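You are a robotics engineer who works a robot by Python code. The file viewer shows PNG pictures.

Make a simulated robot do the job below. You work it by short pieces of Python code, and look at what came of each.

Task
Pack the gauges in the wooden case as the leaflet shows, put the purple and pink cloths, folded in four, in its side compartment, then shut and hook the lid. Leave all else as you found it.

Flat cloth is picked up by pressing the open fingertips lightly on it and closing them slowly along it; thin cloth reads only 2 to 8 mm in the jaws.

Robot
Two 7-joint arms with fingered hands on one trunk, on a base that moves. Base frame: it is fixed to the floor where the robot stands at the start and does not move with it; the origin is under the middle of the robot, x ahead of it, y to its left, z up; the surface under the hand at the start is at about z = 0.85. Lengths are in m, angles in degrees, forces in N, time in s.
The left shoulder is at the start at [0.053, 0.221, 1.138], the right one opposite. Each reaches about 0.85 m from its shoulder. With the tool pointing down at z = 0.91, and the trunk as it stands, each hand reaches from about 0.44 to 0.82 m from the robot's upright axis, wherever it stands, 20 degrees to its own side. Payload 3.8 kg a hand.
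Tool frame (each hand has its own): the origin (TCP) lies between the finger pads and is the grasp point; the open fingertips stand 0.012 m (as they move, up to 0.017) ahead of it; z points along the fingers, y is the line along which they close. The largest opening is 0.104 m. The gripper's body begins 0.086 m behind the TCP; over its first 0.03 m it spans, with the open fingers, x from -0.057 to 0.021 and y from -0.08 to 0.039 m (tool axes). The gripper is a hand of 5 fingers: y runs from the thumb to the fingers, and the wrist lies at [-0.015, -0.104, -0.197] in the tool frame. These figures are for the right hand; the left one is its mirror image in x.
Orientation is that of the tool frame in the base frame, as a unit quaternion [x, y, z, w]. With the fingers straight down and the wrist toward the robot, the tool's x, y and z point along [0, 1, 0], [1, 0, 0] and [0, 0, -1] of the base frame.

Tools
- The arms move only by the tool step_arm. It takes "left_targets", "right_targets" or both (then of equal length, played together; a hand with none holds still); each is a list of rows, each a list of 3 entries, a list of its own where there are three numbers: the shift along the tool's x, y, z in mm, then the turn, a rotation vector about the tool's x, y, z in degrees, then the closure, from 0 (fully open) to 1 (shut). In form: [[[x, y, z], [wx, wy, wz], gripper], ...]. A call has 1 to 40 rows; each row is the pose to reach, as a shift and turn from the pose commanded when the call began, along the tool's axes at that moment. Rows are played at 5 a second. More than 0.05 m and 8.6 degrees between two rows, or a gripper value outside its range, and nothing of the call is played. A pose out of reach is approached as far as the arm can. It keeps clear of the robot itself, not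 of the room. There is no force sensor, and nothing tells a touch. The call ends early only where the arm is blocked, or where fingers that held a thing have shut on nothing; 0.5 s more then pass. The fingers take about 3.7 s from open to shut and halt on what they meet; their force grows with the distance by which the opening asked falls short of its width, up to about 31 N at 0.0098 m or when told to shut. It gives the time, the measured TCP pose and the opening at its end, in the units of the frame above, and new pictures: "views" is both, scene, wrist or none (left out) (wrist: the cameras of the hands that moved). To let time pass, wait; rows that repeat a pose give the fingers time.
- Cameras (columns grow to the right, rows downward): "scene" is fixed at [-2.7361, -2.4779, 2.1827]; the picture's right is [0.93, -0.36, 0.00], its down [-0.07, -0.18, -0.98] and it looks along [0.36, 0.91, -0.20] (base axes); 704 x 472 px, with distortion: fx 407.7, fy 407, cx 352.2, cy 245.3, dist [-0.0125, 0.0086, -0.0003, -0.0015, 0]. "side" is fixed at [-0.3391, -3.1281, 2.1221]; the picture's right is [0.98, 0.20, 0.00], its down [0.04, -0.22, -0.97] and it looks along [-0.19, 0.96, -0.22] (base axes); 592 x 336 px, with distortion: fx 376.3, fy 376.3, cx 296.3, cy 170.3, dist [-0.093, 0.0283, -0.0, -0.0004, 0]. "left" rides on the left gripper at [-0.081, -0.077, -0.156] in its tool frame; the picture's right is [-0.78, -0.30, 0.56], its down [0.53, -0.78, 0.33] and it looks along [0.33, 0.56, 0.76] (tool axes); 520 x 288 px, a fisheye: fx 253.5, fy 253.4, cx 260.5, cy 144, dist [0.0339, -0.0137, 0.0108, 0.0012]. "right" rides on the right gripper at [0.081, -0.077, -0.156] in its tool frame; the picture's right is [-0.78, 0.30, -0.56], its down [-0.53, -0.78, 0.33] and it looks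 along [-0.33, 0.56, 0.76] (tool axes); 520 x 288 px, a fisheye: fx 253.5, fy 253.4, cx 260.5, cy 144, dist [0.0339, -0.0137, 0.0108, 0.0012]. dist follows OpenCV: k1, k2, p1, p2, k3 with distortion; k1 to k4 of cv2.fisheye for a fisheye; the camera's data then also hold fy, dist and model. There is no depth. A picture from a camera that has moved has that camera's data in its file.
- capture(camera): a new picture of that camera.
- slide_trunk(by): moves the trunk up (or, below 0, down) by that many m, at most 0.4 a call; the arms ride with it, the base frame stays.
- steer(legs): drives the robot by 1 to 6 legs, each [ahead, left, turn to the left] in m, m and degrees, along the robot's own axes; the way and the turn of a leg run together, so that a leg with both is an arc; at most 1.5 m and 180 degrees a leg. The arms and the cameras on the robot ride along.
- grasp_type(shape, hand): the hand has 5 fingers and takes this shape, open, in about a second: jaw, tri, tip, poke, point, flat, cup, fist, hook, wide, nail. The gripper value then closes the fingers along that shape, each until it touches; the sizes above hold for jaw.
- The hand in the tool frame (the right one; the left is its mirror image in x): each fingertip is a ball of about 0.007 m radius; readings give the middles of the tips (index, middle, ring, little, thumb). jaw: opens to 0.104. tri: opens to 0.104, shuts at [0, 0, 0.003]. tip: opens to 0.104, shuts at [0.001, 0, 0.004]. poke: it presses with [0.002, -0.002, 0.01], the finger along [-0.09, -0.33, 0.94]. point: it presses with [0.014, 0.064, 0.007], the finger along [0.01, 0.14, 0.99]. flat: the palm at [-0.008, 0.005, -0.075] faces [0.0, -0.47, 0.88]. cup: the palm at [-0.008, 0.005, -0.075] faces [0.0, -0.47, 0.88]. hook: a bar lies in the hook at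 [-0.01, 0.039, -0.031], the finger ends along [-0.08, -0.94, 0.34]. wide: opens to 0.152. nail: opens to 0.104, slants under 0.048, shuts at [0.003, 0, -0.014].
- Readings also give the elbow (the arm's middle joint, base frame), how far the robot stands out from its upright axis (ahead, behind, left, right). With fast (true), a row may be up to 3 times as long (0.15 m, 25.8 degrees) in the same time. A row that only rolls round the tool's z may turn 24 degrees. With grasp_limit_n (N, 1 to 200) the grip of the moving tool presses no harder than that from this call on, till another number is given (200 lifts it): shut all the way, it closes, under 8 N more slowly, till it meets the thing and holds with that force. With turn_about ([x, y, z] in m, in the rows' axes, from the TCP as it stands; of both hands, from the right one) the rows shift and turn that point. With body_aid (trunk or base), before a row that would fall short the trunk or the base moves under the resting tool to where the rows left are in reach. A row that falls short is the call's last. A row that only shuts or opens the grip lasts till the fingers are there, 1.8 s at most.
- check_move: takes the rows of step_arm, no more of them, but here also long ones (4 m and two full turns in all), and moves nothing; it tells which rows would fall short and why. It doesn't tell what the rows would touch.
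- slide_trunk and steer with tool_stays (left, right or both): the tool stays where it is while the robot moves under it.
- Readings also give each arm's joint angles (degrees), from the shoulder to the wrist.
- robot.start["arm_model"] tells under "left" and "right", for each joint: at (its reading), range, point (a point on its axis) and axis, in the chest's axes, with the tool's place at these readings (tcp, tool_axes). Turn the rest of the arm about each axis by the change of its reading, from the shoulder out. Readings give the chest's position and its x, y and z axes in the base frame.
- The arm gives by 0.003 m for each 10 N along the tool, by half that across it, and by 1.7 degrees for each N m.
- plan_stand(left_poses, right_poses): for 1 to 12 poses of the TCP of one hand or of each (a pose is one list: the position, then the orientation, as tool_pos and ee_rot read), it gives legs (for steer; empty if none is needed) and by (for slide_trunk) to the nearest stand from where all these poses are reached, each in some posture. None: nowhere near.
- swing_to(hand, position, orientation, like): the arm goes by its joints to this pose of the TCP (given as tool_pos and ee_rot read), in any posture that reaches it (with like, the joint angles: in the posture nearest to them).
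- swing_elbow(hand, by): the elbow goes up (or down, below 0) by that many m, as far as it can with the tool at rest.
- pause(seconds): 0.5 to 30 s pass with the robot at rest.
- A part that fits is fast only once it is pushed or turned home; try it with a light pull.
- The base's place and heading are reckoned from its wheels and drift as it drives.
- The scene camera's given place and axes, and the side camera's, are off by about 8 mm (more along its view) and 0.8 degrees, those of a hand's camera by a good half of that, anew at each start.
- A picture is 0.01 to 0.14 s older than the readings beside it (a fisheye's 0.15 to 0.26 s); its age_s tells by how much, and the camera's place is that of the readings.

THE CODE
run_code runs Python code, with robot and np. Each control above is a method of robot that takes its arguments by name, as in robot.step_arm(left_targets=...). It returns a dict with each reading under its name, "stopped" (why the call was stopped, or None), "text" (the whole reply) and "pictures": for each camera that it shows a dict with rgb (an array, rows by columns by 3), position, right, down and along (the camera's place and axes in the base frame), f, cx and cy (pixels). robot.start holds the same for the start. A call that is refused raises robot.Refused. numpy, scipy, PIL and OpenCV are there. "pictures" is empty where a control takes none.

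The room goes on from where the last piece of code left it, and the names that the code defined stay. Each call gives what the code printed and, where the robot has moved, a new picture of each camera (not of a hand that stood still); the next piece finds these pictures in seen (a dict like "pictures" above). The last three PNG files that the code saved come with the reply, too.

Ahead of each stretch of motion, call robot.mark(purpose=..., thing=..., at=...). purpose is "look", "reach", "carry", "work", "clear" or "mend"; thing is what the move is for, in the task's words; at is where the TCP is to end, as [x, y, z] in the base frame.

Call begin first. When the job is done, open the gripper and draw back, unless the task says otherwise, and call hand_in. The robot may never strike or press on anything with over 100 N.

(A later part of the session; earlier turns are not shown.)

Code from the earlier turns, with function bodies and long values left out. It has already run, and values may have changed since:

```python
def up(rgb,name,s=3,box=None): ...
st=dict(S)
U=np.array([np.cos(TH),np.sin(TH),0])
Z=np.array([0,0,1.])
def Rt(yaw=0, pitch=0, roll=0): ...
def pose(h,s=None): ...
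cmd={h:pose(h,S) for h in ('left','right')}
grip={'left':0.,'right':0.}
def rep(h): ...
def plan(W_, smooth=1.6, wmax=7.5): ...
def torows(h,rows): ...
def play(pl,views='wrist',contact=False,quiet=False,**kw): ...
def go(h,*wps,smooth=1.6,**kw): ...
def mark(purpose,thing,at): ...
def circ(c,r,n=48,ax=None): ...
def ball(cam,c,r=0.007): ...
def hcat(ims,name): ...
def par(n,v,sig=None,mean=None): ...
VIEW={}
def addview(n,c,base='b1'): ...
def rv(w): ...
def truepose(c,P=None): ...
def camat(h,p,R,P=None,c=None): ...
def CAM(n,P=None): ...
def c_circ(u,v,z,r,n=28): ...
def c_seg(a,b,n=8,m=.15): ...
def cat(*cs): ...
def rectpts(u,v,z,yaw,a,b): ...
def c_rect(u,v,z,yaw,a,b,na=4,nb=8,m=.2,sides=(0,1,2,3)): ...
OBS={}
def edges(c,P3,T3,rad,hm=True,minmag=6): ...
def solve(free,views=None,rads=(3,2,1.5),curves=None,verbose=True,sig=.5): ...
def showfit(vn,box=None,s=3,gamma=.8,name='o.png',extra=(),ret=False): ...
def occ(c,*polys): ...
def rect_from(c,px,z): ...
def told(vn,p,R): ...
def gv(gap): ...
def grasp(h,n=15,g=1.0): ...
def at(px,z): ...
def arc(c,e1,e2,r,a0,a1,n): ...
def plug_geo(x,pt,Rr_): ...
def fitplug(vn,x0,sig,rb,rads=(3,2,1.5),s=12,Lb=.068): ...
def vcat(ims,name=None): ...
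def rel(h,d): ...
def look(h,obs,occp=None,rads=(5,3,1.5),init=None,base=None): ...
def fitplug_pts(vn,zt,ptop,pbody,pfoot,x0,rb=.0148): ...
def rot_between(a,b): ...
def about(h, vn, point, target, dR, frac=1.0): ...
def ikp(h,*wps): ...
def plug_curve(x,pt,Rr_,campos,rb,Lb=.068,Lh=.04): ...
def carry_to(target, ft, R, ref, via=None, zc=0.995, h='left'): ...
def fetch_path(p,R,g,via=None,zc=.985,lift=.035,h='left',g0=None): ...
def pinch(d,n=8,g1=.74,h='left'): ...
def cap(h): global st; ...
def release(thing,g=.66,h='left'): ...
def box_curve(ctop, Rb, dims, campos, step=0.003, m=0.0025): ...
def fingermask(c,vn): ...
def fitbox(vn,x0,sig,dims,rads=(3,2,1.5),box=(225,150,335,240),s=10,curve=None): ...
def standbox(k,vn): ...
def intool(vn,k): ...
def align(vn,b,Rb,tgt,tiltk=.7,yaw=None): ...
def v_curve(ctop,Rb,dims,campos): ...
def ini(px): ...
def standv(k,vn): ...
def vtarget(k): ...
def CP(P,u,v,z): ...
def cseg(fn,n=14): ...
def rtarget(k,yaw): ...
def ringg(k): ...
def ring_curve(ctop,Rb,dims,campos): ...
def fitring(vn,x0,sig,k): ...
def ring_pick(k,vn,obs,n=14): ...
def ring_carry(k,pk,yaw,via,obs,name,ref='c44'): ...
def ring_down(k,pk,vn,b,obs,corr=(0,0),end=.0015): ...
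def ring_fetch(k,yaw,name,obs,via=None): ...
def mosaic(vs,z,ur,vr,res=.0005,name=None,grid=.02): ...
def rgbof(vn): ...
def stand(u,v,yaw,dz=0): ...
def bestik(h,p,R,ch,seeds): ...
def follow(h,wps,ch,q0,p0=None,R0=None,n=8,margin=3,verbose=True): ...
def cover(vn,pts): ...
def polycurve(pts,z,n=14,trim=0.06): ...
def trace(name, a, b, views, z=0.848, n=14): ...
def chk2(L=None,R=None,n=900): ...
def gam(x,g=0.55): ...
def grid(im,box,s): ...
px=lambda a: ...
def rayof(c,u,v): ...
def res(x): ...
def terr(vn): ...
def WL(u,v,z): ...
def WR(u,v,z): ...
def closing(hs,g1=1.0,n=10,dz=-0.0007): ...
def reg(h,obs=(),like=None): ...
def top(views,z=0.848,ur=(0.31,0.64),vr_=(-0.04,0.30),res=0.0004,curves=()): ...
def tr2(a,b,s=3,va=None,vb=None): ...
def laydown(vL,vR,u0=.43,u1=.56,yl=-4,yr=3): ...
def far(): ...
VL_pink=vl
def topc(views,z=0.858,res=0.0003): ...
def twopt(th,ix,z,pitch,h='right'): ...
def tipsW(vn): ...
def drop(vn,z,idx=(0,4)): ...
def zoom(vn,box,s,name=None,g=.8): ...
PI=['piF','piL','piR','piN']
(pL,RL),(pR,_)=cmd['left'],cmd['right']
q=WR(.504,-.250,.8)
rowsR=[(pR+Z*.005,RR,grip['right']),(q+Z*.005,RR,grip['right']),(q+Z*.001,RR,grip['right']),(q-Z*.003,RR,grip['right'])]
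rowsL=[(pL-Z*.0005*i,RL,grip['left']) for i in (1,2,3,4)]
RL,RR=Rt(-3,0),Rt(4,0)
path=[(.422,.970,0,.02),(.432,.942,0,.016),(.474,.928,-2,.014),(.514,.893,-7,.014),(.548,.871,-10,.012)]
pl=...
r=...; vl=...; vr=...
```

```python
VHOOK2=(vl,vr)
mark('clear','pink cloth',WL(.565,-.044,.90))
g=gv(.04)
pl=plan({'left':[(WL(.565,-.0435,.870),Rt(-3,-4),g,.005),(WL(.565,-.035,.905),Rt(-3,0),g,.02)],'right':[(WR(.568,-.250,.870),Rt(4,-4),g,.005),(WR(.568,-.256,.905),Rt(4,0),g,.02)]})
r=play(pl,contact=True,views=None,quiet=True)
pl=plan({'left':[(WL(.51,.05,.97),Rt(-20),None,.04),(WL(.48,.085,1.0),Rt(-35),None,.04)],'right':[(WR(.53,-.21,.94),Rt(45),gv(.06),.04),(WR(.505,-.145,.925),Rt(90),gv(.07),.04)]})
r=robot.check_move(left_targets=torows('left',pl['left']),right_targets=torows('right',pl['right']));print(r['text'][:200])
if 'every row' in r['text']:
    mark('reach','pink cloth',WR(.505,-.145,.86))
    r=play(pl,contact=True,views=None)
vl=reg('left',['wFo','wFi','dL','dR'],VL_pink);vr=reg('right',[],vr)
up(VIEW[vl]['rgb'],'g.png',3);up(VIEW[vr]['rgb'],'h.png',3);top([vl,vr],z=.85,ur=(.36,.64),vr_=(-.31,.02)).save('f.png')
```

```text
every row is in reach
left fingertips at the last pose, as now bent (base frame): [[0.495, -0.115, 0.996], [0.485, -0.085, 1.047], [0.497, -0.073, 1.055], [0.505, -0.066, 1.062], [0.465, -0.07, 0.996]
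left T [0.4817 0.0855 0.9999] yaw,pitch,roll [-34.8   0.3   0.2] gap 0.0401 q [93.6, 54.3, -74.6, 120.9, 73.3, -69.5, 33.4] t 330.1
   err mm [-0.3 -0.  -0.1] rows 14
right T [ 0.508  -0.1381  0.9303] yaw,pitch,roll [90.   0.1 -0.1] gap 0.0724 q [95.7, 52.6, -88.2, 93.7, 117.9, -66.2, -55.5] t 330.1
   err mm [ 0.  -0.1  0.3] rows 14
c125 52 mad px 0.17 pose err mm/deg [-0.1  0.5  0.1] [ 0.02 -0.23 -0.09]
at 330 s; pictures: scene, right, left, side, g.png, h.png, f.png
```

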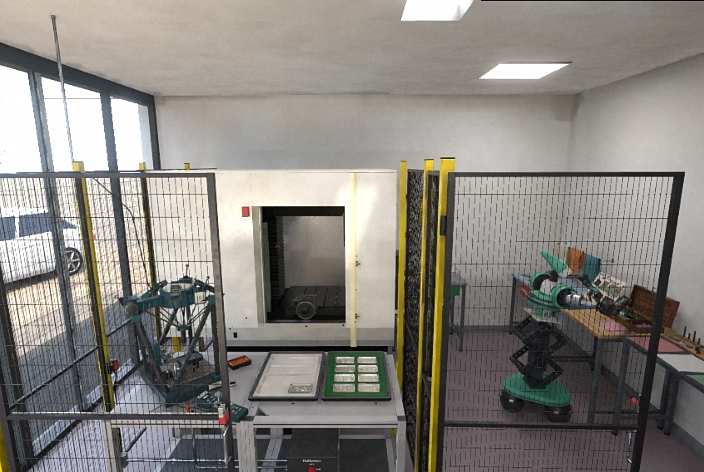

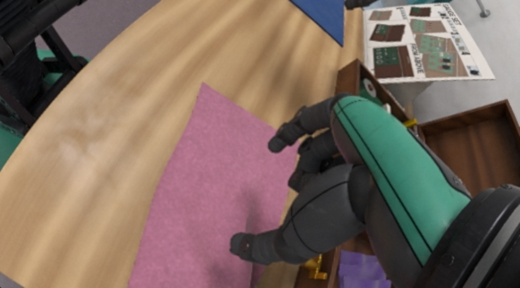

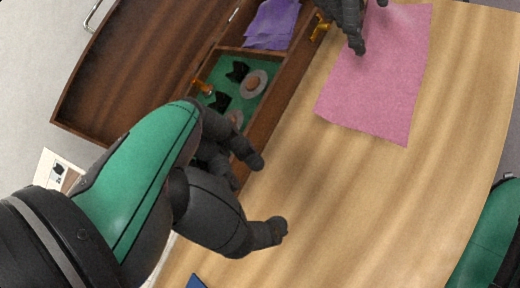

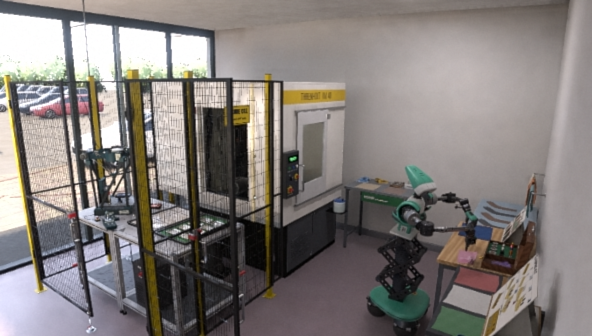

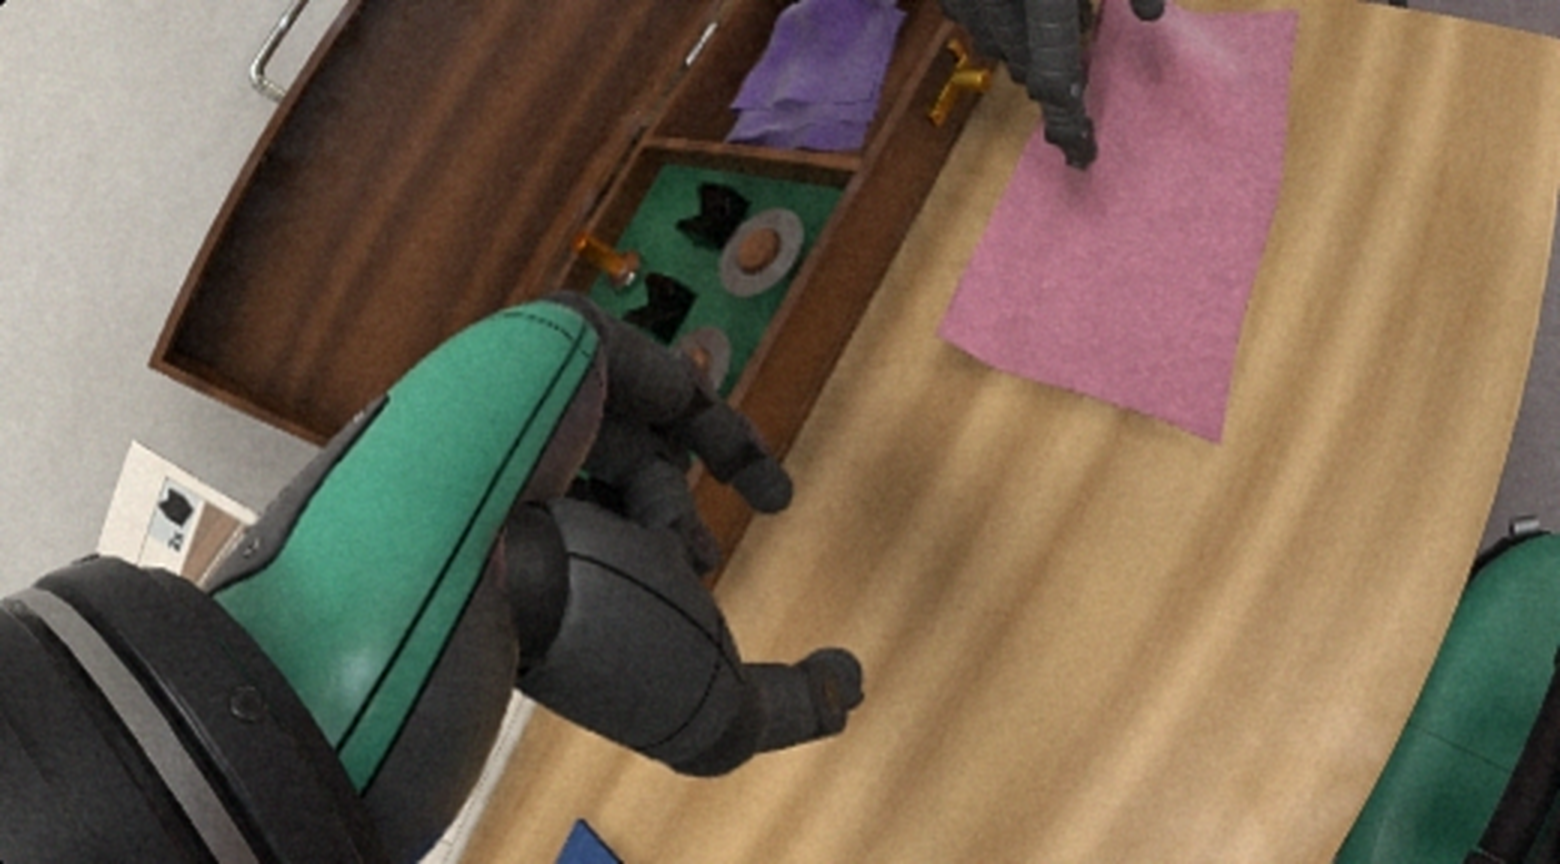

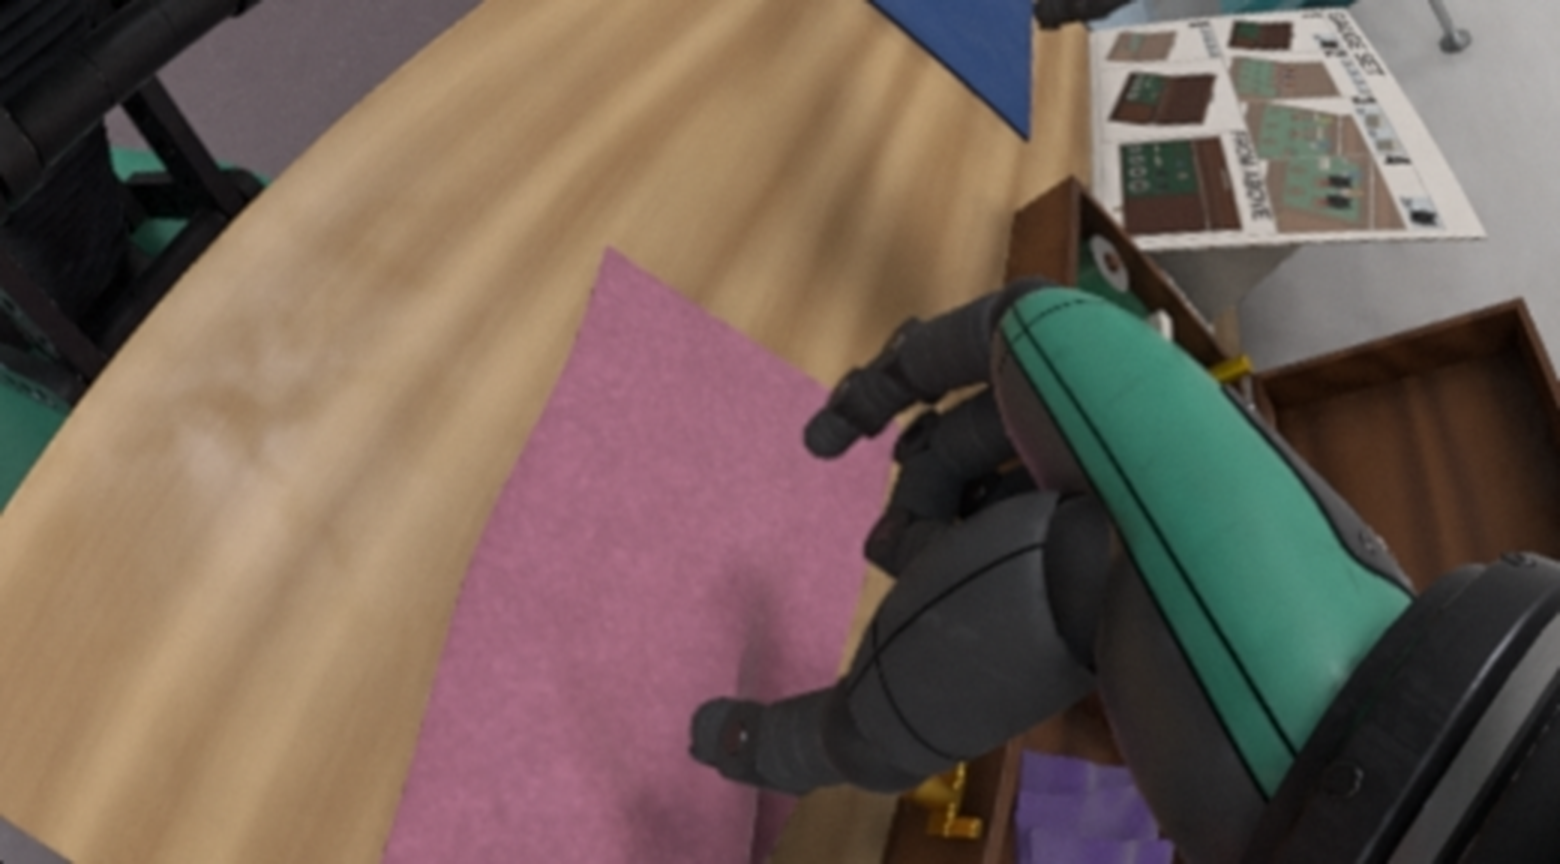

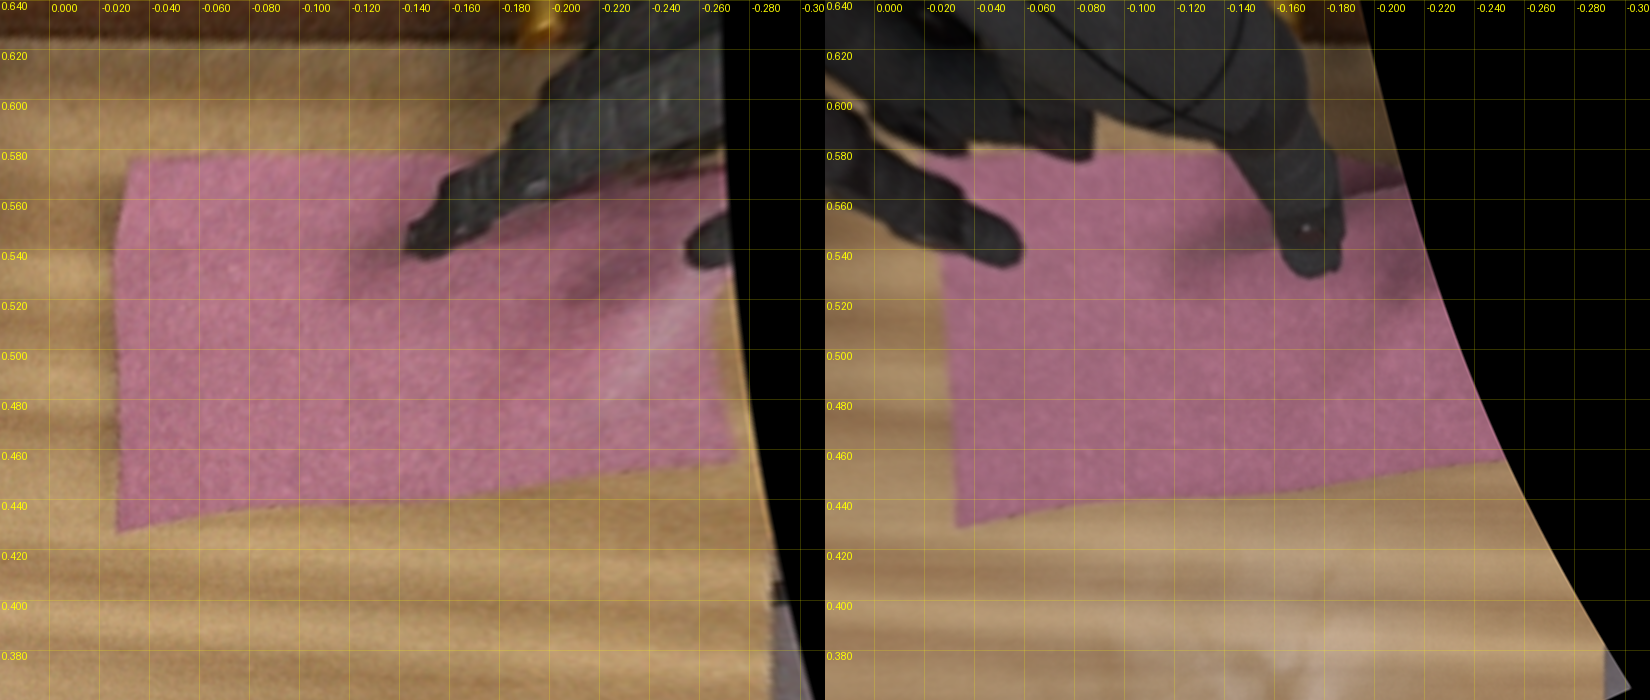

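```python
VLobs=vl
OBS[vr]=['mat','wFo','wLo'];solve(['v'+vr],[vr]);print(terr(vr).round(4))
ER=np.array([-0.002,-0.006,-0.005])
RR=Rt(92,-0.2);C=(.508,-.150)
r=go('right',(WR(*C,.885),RR,gv(.060),.02),(WR(*C,.870),RR,None,.008),(WR(*C,.8555),RR,None,.007),contact=True,views=None)
e=(pose('right')[0]-cmd['right'][0])[2];print('give',e)
if 0.0018<e<0.006:
    mark('work','pink cloth',cmd['right'][0])
    r=play({'right':[(cmd['right'][0],RR,gv(.032))]},contact=True,views=None,grasp_limit_n=12)
vl=reg('left',[],vl);vr=reg('right',[],vr);print(st['right_fingertips'][::4])
up(VIEW[vl]['rgb'],'g.png',3);up(VIEW[vr]['rgb'],'h.png',3);top([vl,vr],z=.85,ur=(.36,.64),vr_=(-.31,.02)).save('f.png')
```

```text
c126 37 mad px 0.23 pose err mm/deg [-2.3 -6.9 -6.6] [ 0.95  0.14 -1.02]
[-0.0037 -0.0063 -0.0066]
right T [ 0.5096 -0.1437  0.8627] yaw,pitch,roll [91.8 -0.3 -0.1] gap 0.0598 q [89.3, 51.0, -90.7, 89.9, 116.7, -61.9, -62.8] t 332.2
   err mm [-0.4  0.3  2.2] rows 8
give 0.0021999999999999797
right T [ 0.5095 -0.1443  0.8608] yaw,pitch,roll [91.8 -0.1  0.1] gap 0.0265 q [89.2, 51.0, -90.8, 89.9, 116.7, -61.9, -63.0] t 332.9
   err mm [-0.5 -0.3  0.3] rows 1
[[0.0024, 0.0094, -0.0003], [0.0011, -0.0115, -0.0001]]
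at 334 s; pictures: scene, right, side, g.png, h.png, f.png
```

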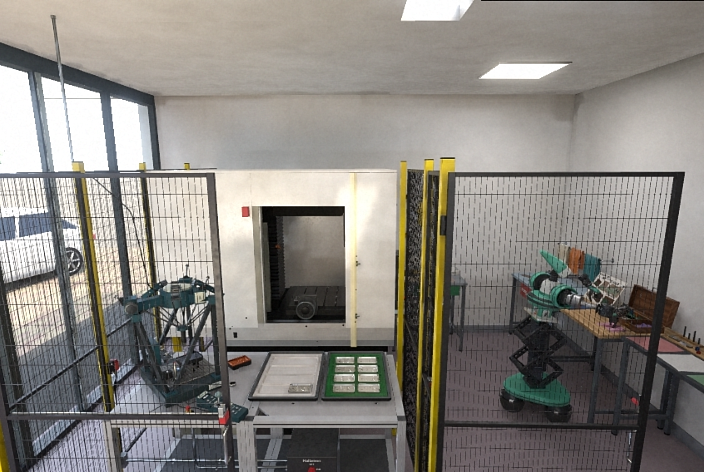

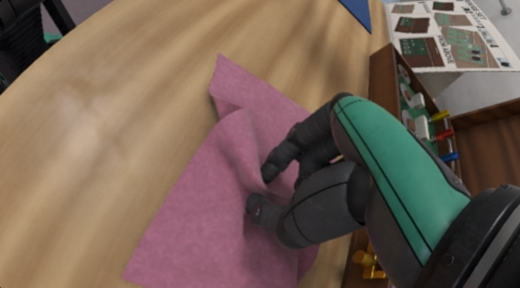

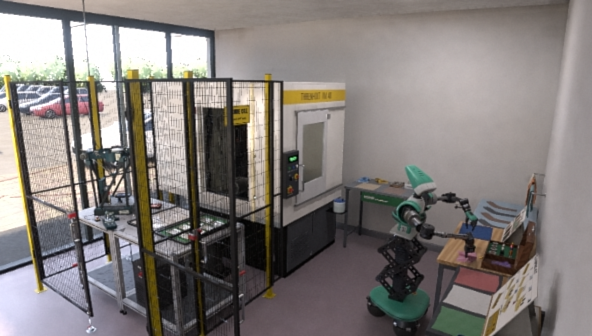

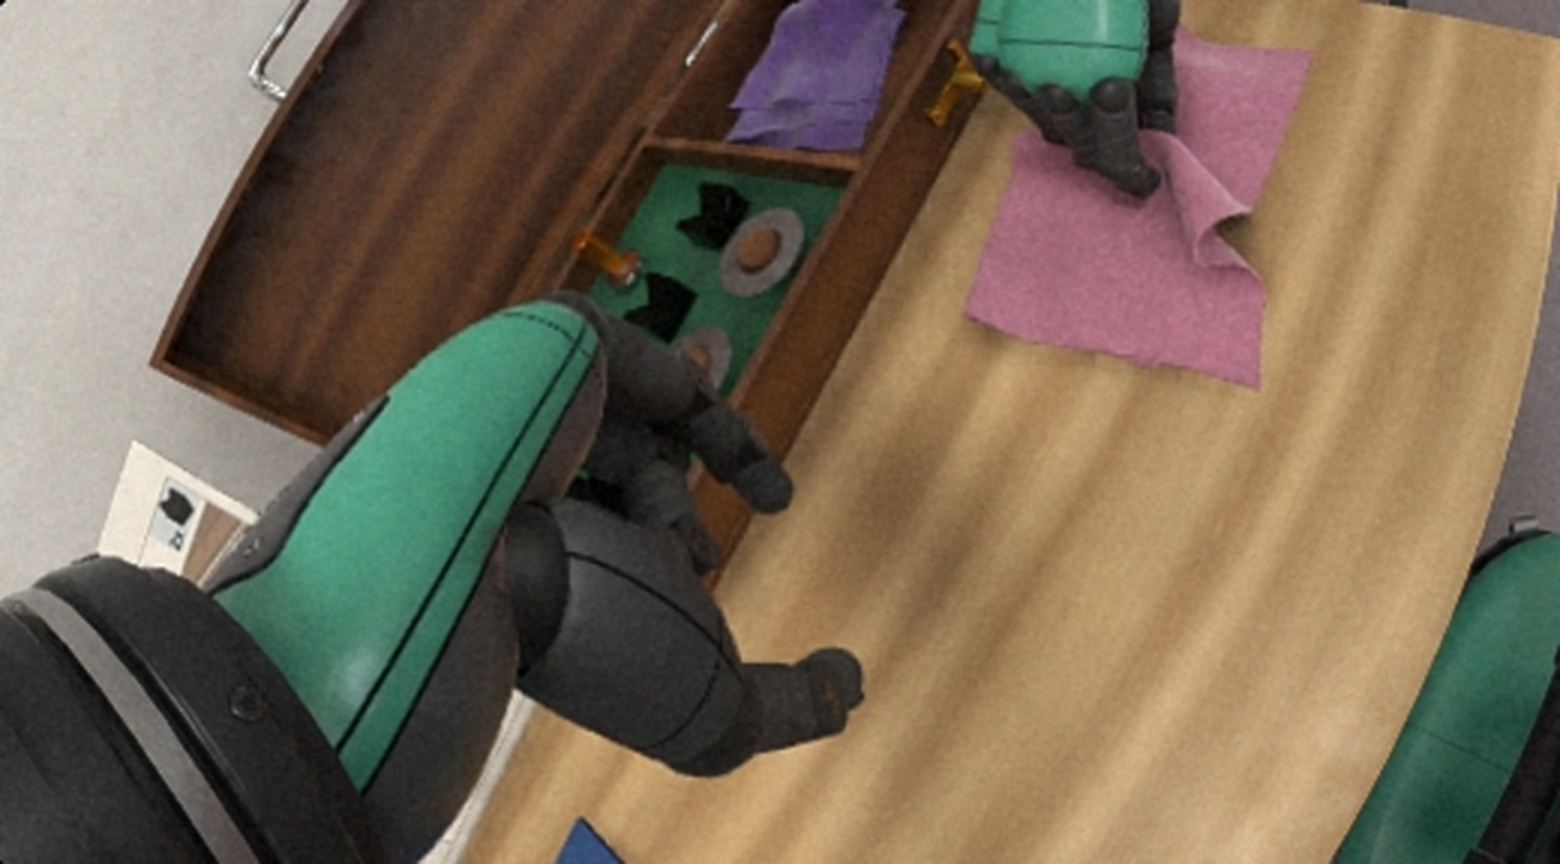

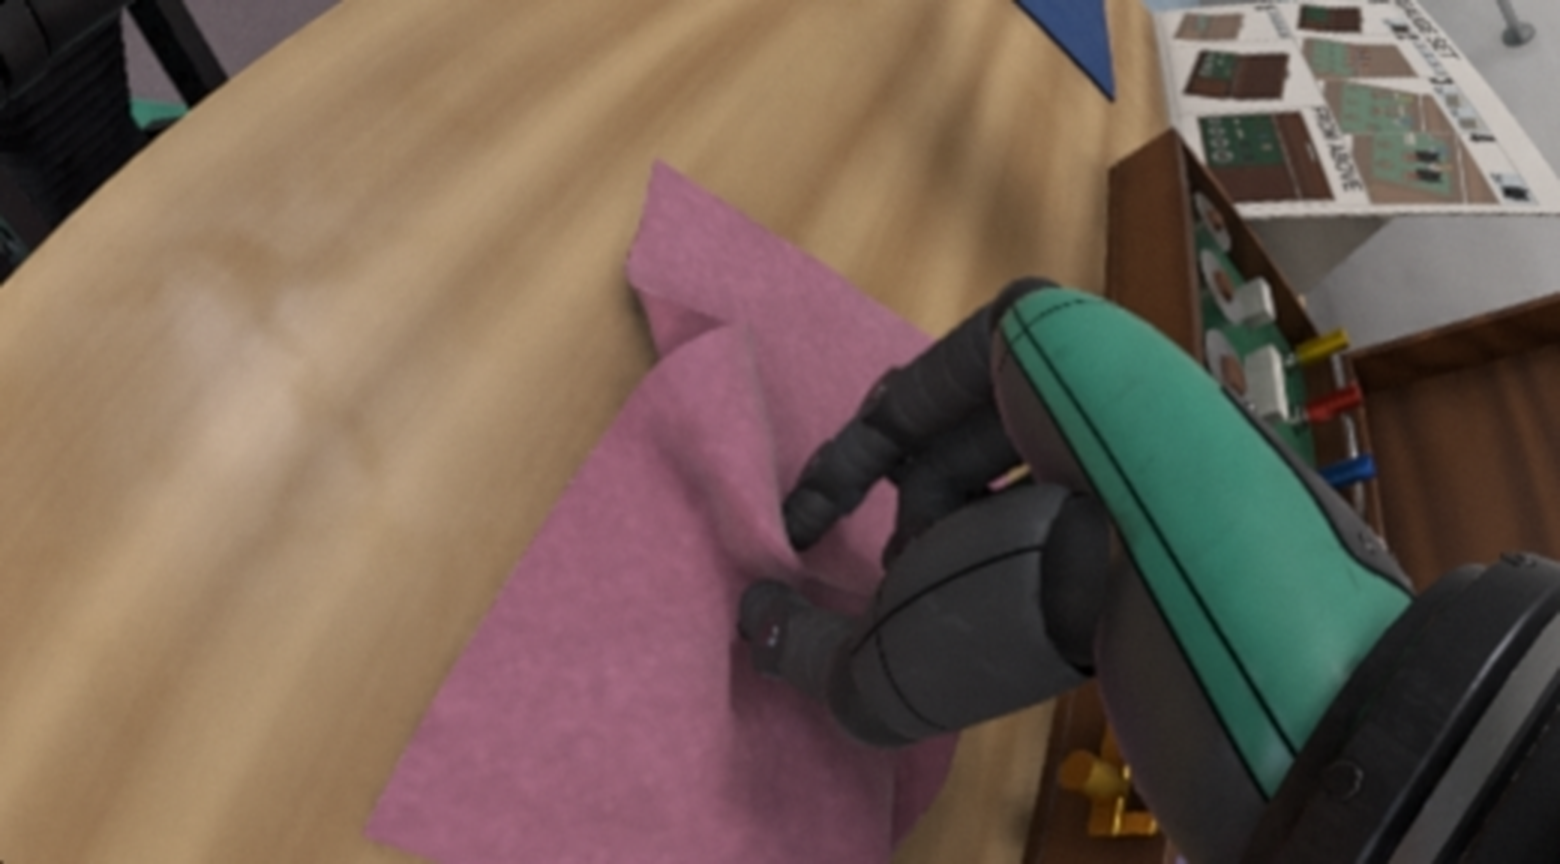

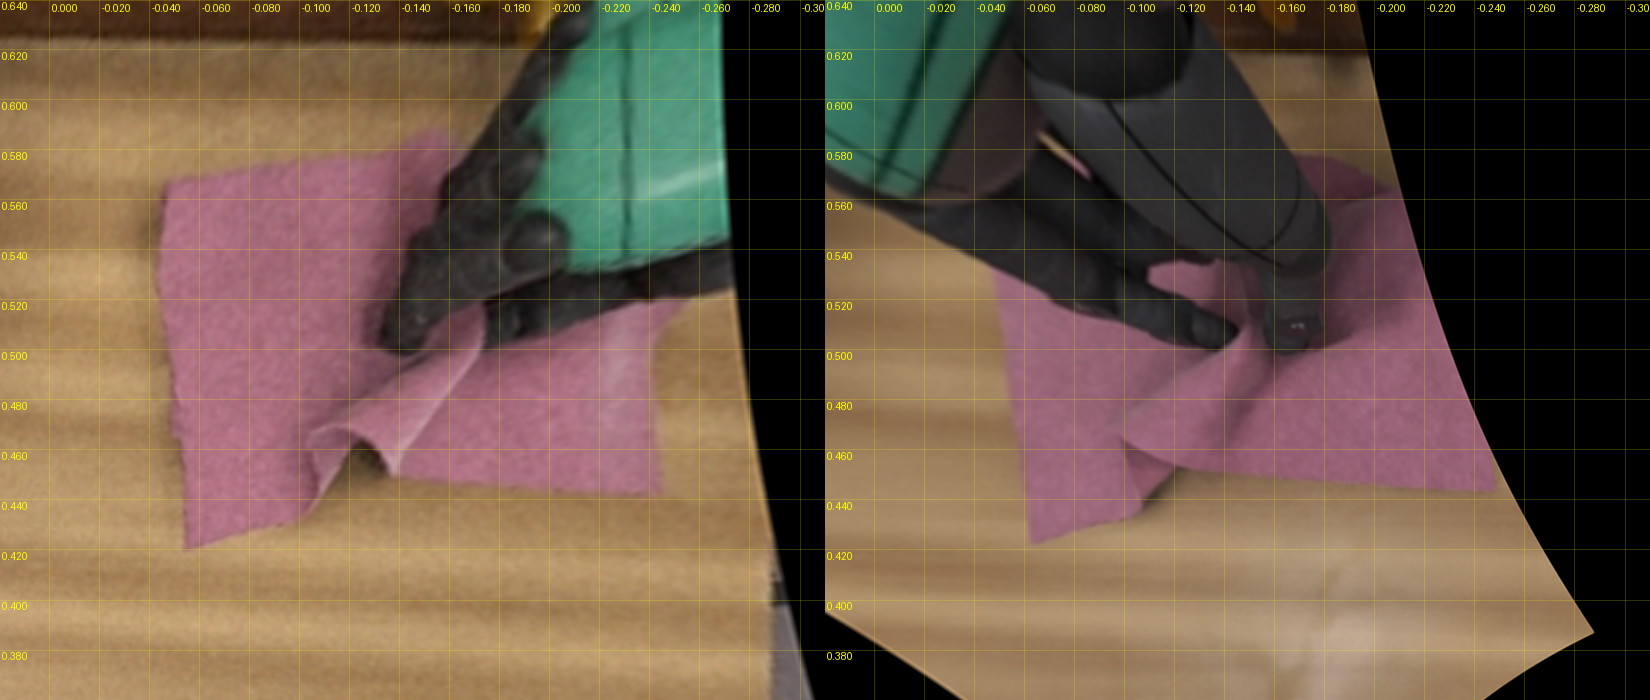

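```python
zoom(vl,(310,0,445,140),8,'f.png');zoom(VLobs,(300,0,445,155),7,'g.png');zoom(vr,(110,40,330,288),5,'h.png')
```

```text
at 334 s; pictures: f.png, g.png, h.png
```

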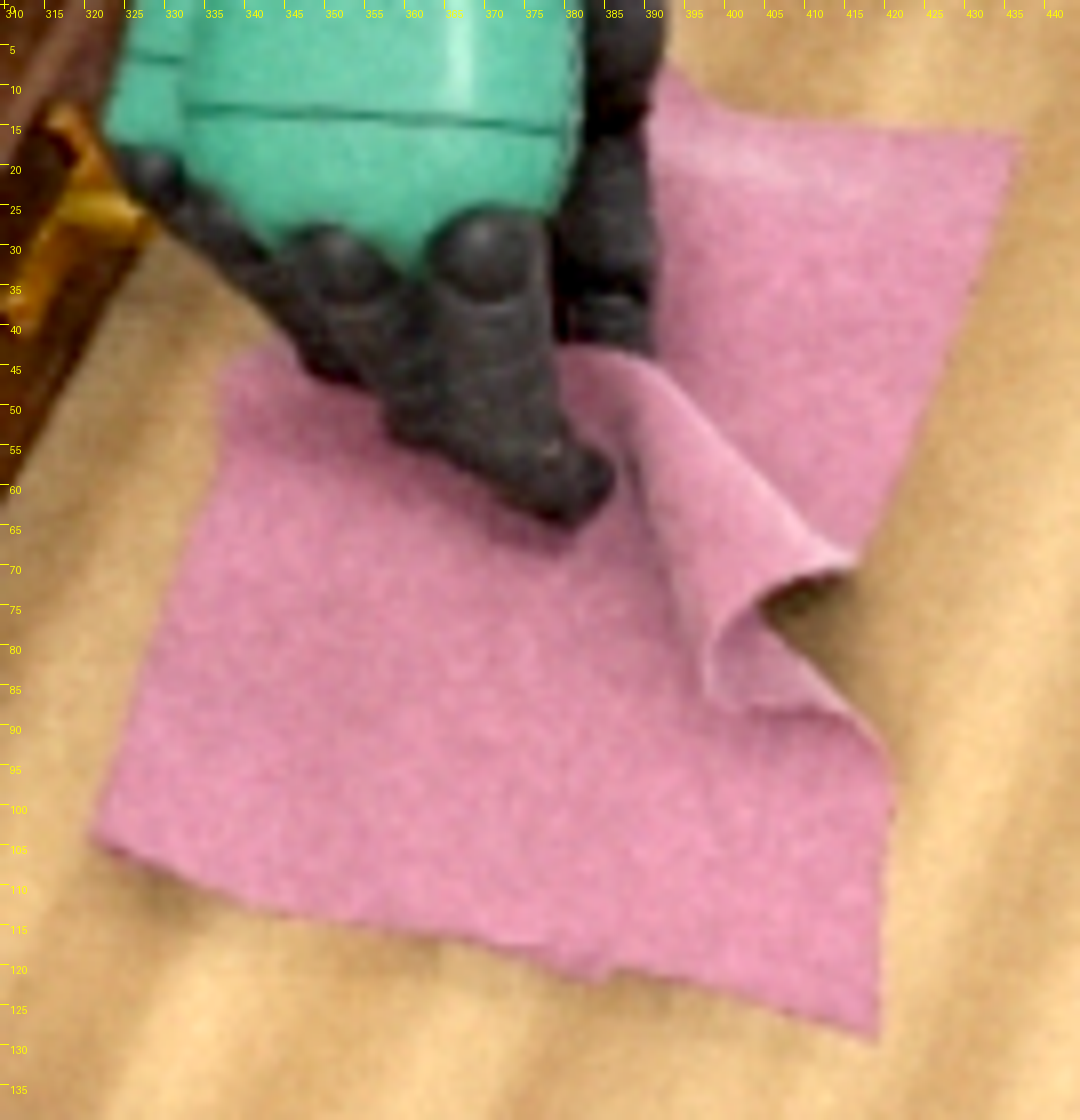

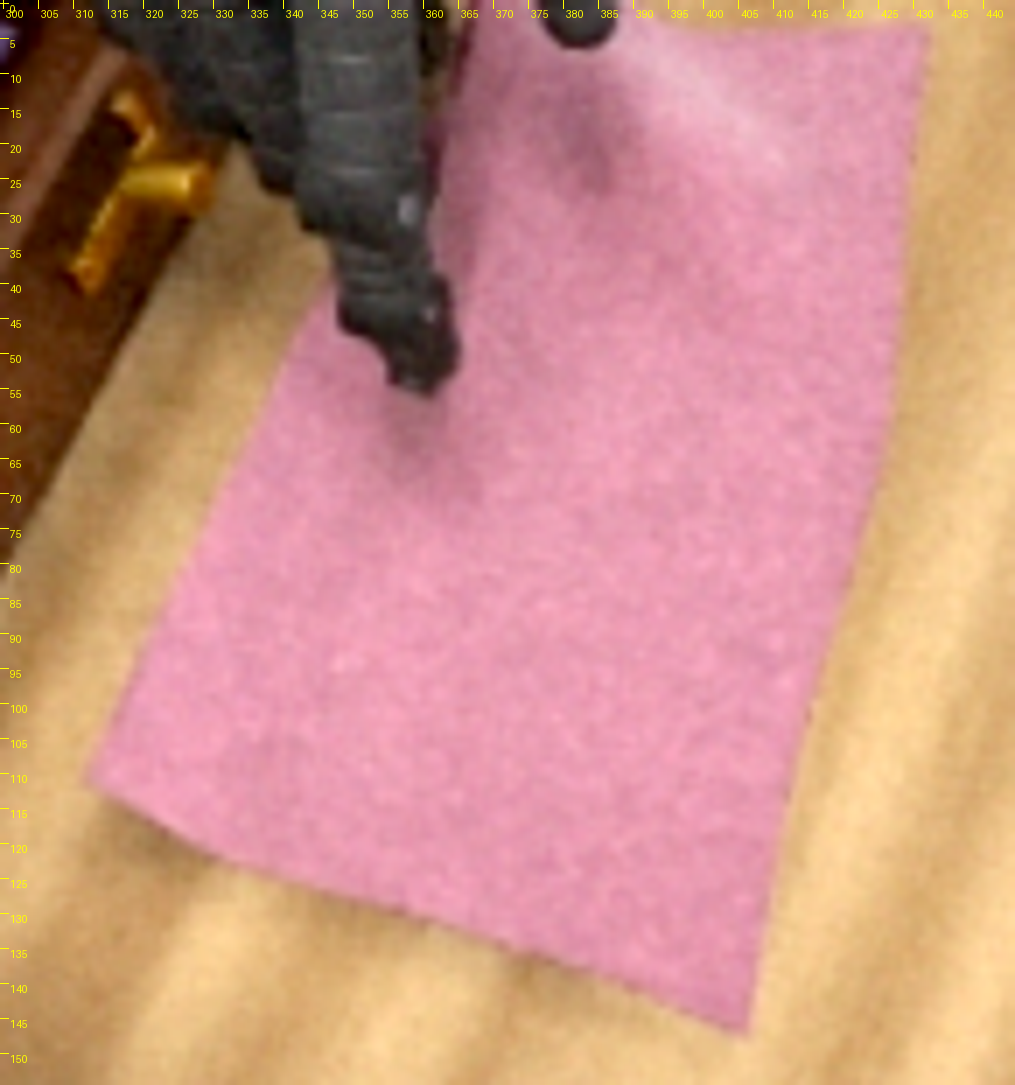

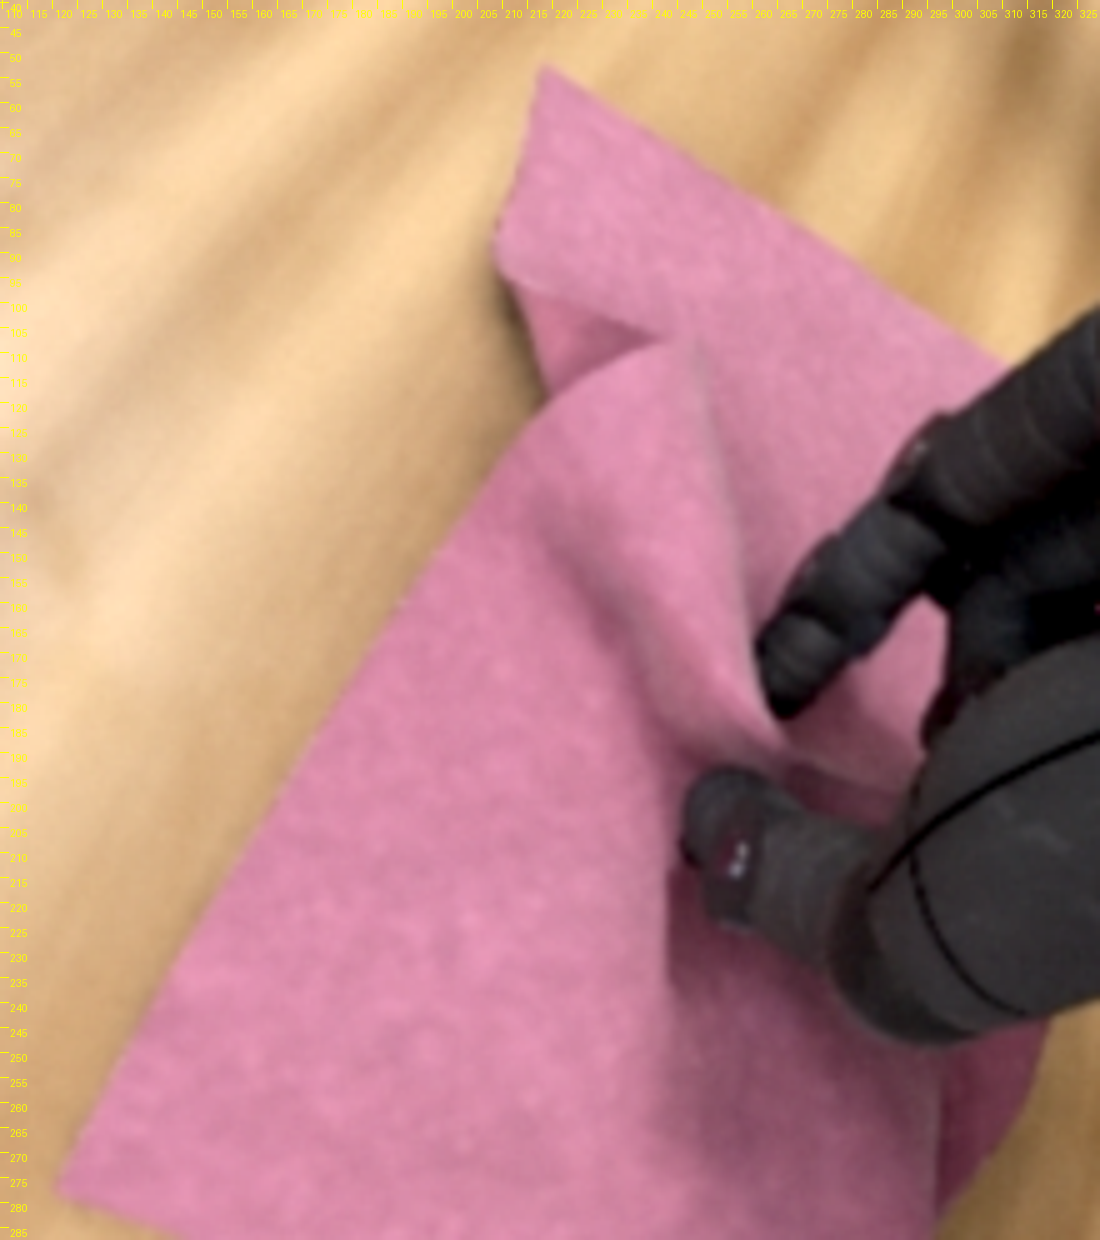

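```python
mark('mend','pink cloth',cmd['right'][0]+U*.03)
p,R=cmd['right']
r=play({'right':[(p,R,float(x)) for x in (gv(.042),gv(.052),gv(.062))]},contact=True,views=None);print(st['right_fingertips'][::4])
va=reg('left',[],vl)
p1=p.copy();p1[2]=.8636
rows=[(p1,R,grip['right'])]+[(p1+U*.004*i,Rt(92-.6*i,-.2),grip['right']) for i in range(1,5)]
r=play({'right':rows},contact=True,views=None)
vl=reg('left',[],vl);vr=reg('right',[],vr)
top([va,vl],z=.85,ur=(.36,.64),vr_=(-.31,.02)).save('f.png');zoom(vl,(300,0,445,155),7,'g.png');up(VIEW[vr]['rgb'],'h.png',3)
```

```text
right T [ 0.5099 -0.1444  0.8627] yaw,pitch,roll [91.8 -0.3 -0.1] gap 0.0347 q [89.4, 51.1, -90.7, 89.9, 116.7, -62.0, -62.8] t 336.0
   err mm [-0.1 -0.4  2.2] rows 3
[[0.0011, 0.0211, 0.0027], [0.0013, -0.0214, 0.0018]]
right T [ 0.5266 -0.1438  0.8632] yaw,pitch,roll [89.8 -0.2  0.1] gap 0.0331 q [89.2, 48.9, -90.1, 86.1, 116.7, -62.2, -62.3] t 337.6
   err mm [ 0.6  0.2 -0.4] rows 5
at 338 s; pictures: scene, right, side, f.png, g.png, h.png
```

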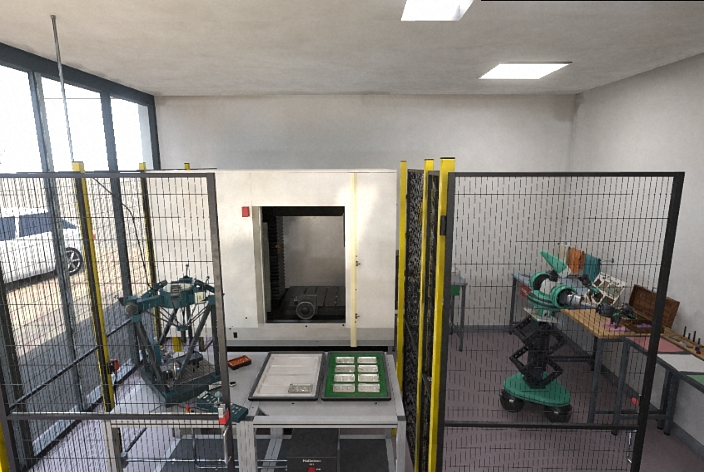

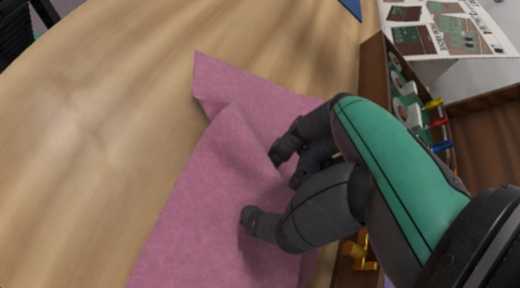

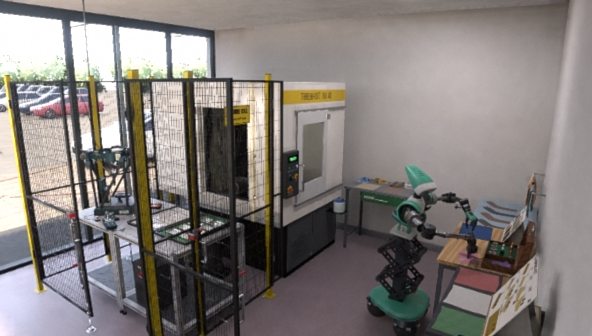

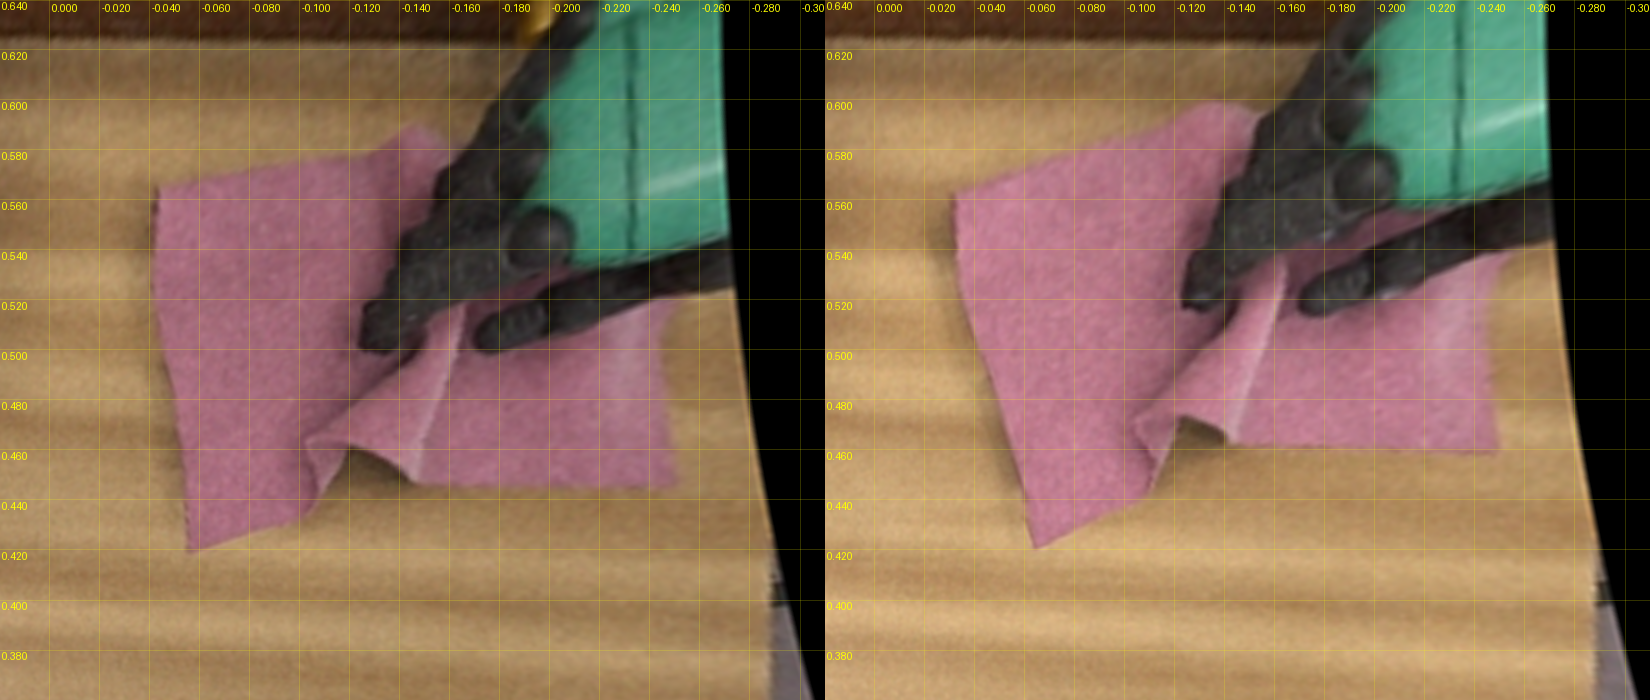

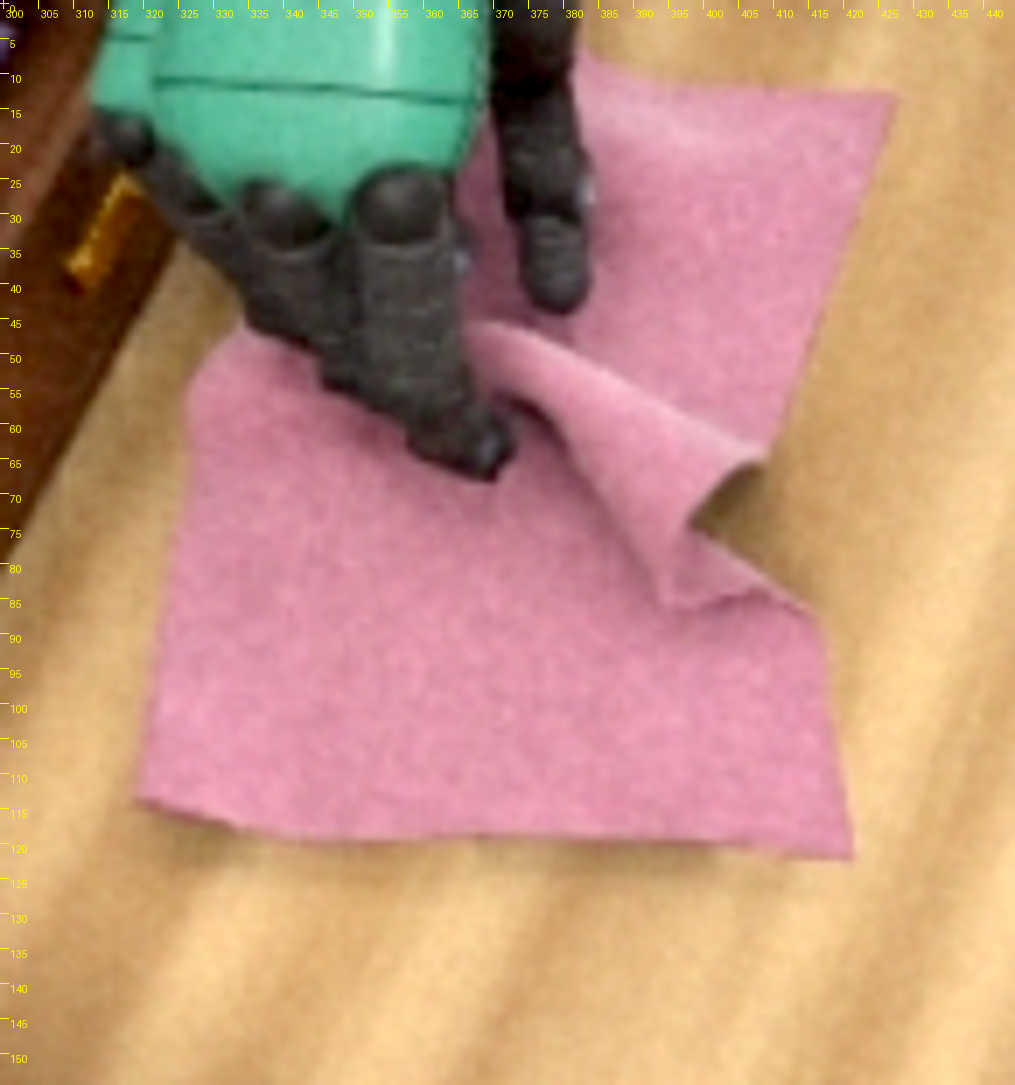

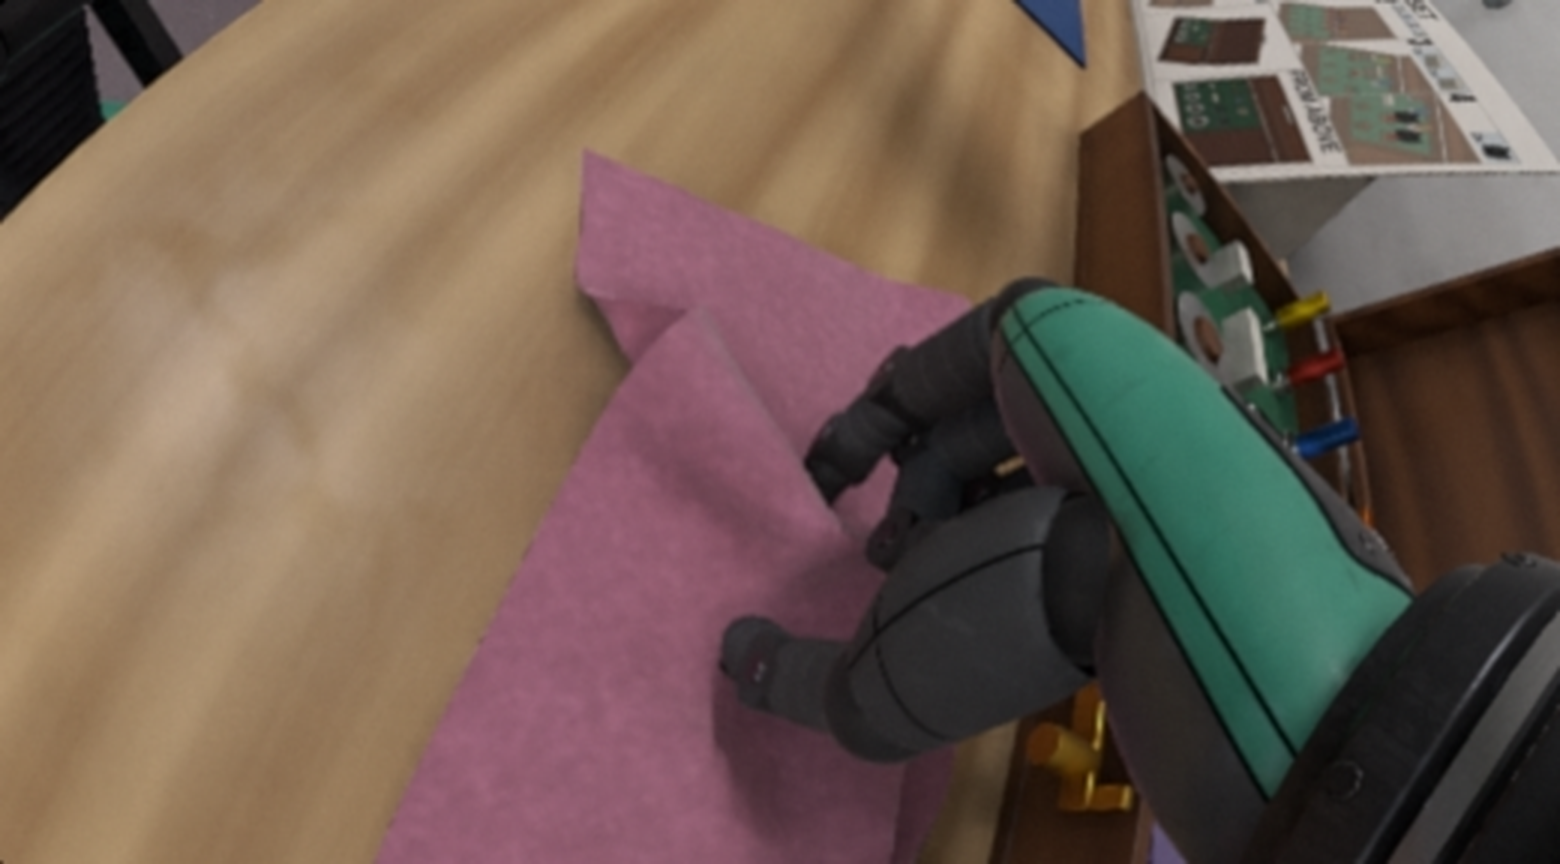

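```python
print(st['right_fingertips'][::4],st['right_finger_gap'])
p,R=cmd['right'];p1=p.copy();p1[2]=.8617
r=play({'right':[(p1,R,gv(.070)),(p1-U*.004,R,gv(.070)),(p1-U*.008,R,gv(.070)),(p1-U*.012,R,gv(.070)),(p1-U*.015,R,gv(.070)),(p1-U*.016,R,gv(.070))]},contact=True,views=None,grasp_limit_n=200);print(st['right_fingertips'][::4])
vl=reg('left',[],vl);vr=reg('right',[],vr)
top([vl,vr],z=.85,ur=(.36,.64),vr_=(-.31,.02)).save('f.png');zoom(vl,(300,0,445,155),7,'g.png');up(VIEW[vr]['rgb'],'h.png',3);rep('right')
```

```text
[[-0.0002, 0.0217, 0.0026], [0.0002, -0.0222, 0.003]] 0.0331
right T [ 0.5099 -0.1449  0.8635] yaw,pitch,roll [89.7 -0.4  0. ] gap 0.0463 q [88.9, 51.7, -90.1, 91.0, 115.5, -61.1, -60.3] t 339.3
   err mm [-0.1 -0.9  1.8] rows 6
[[0.0007, 0.0271, 0.0042], [-0.0001, -0.0319, 0.0023]]
right T [ 0.5099 -0.1449  0.8635] yaw,pitch,roll [89.7 -0.4  0. ] gap 0.0463 q [88.9, 51.7, -90.1, 91.0, 115.5, -61.1, -60.3] t 339.3
at 340 s; pictures: scene, right, side, f.png, g.png, h.png
```

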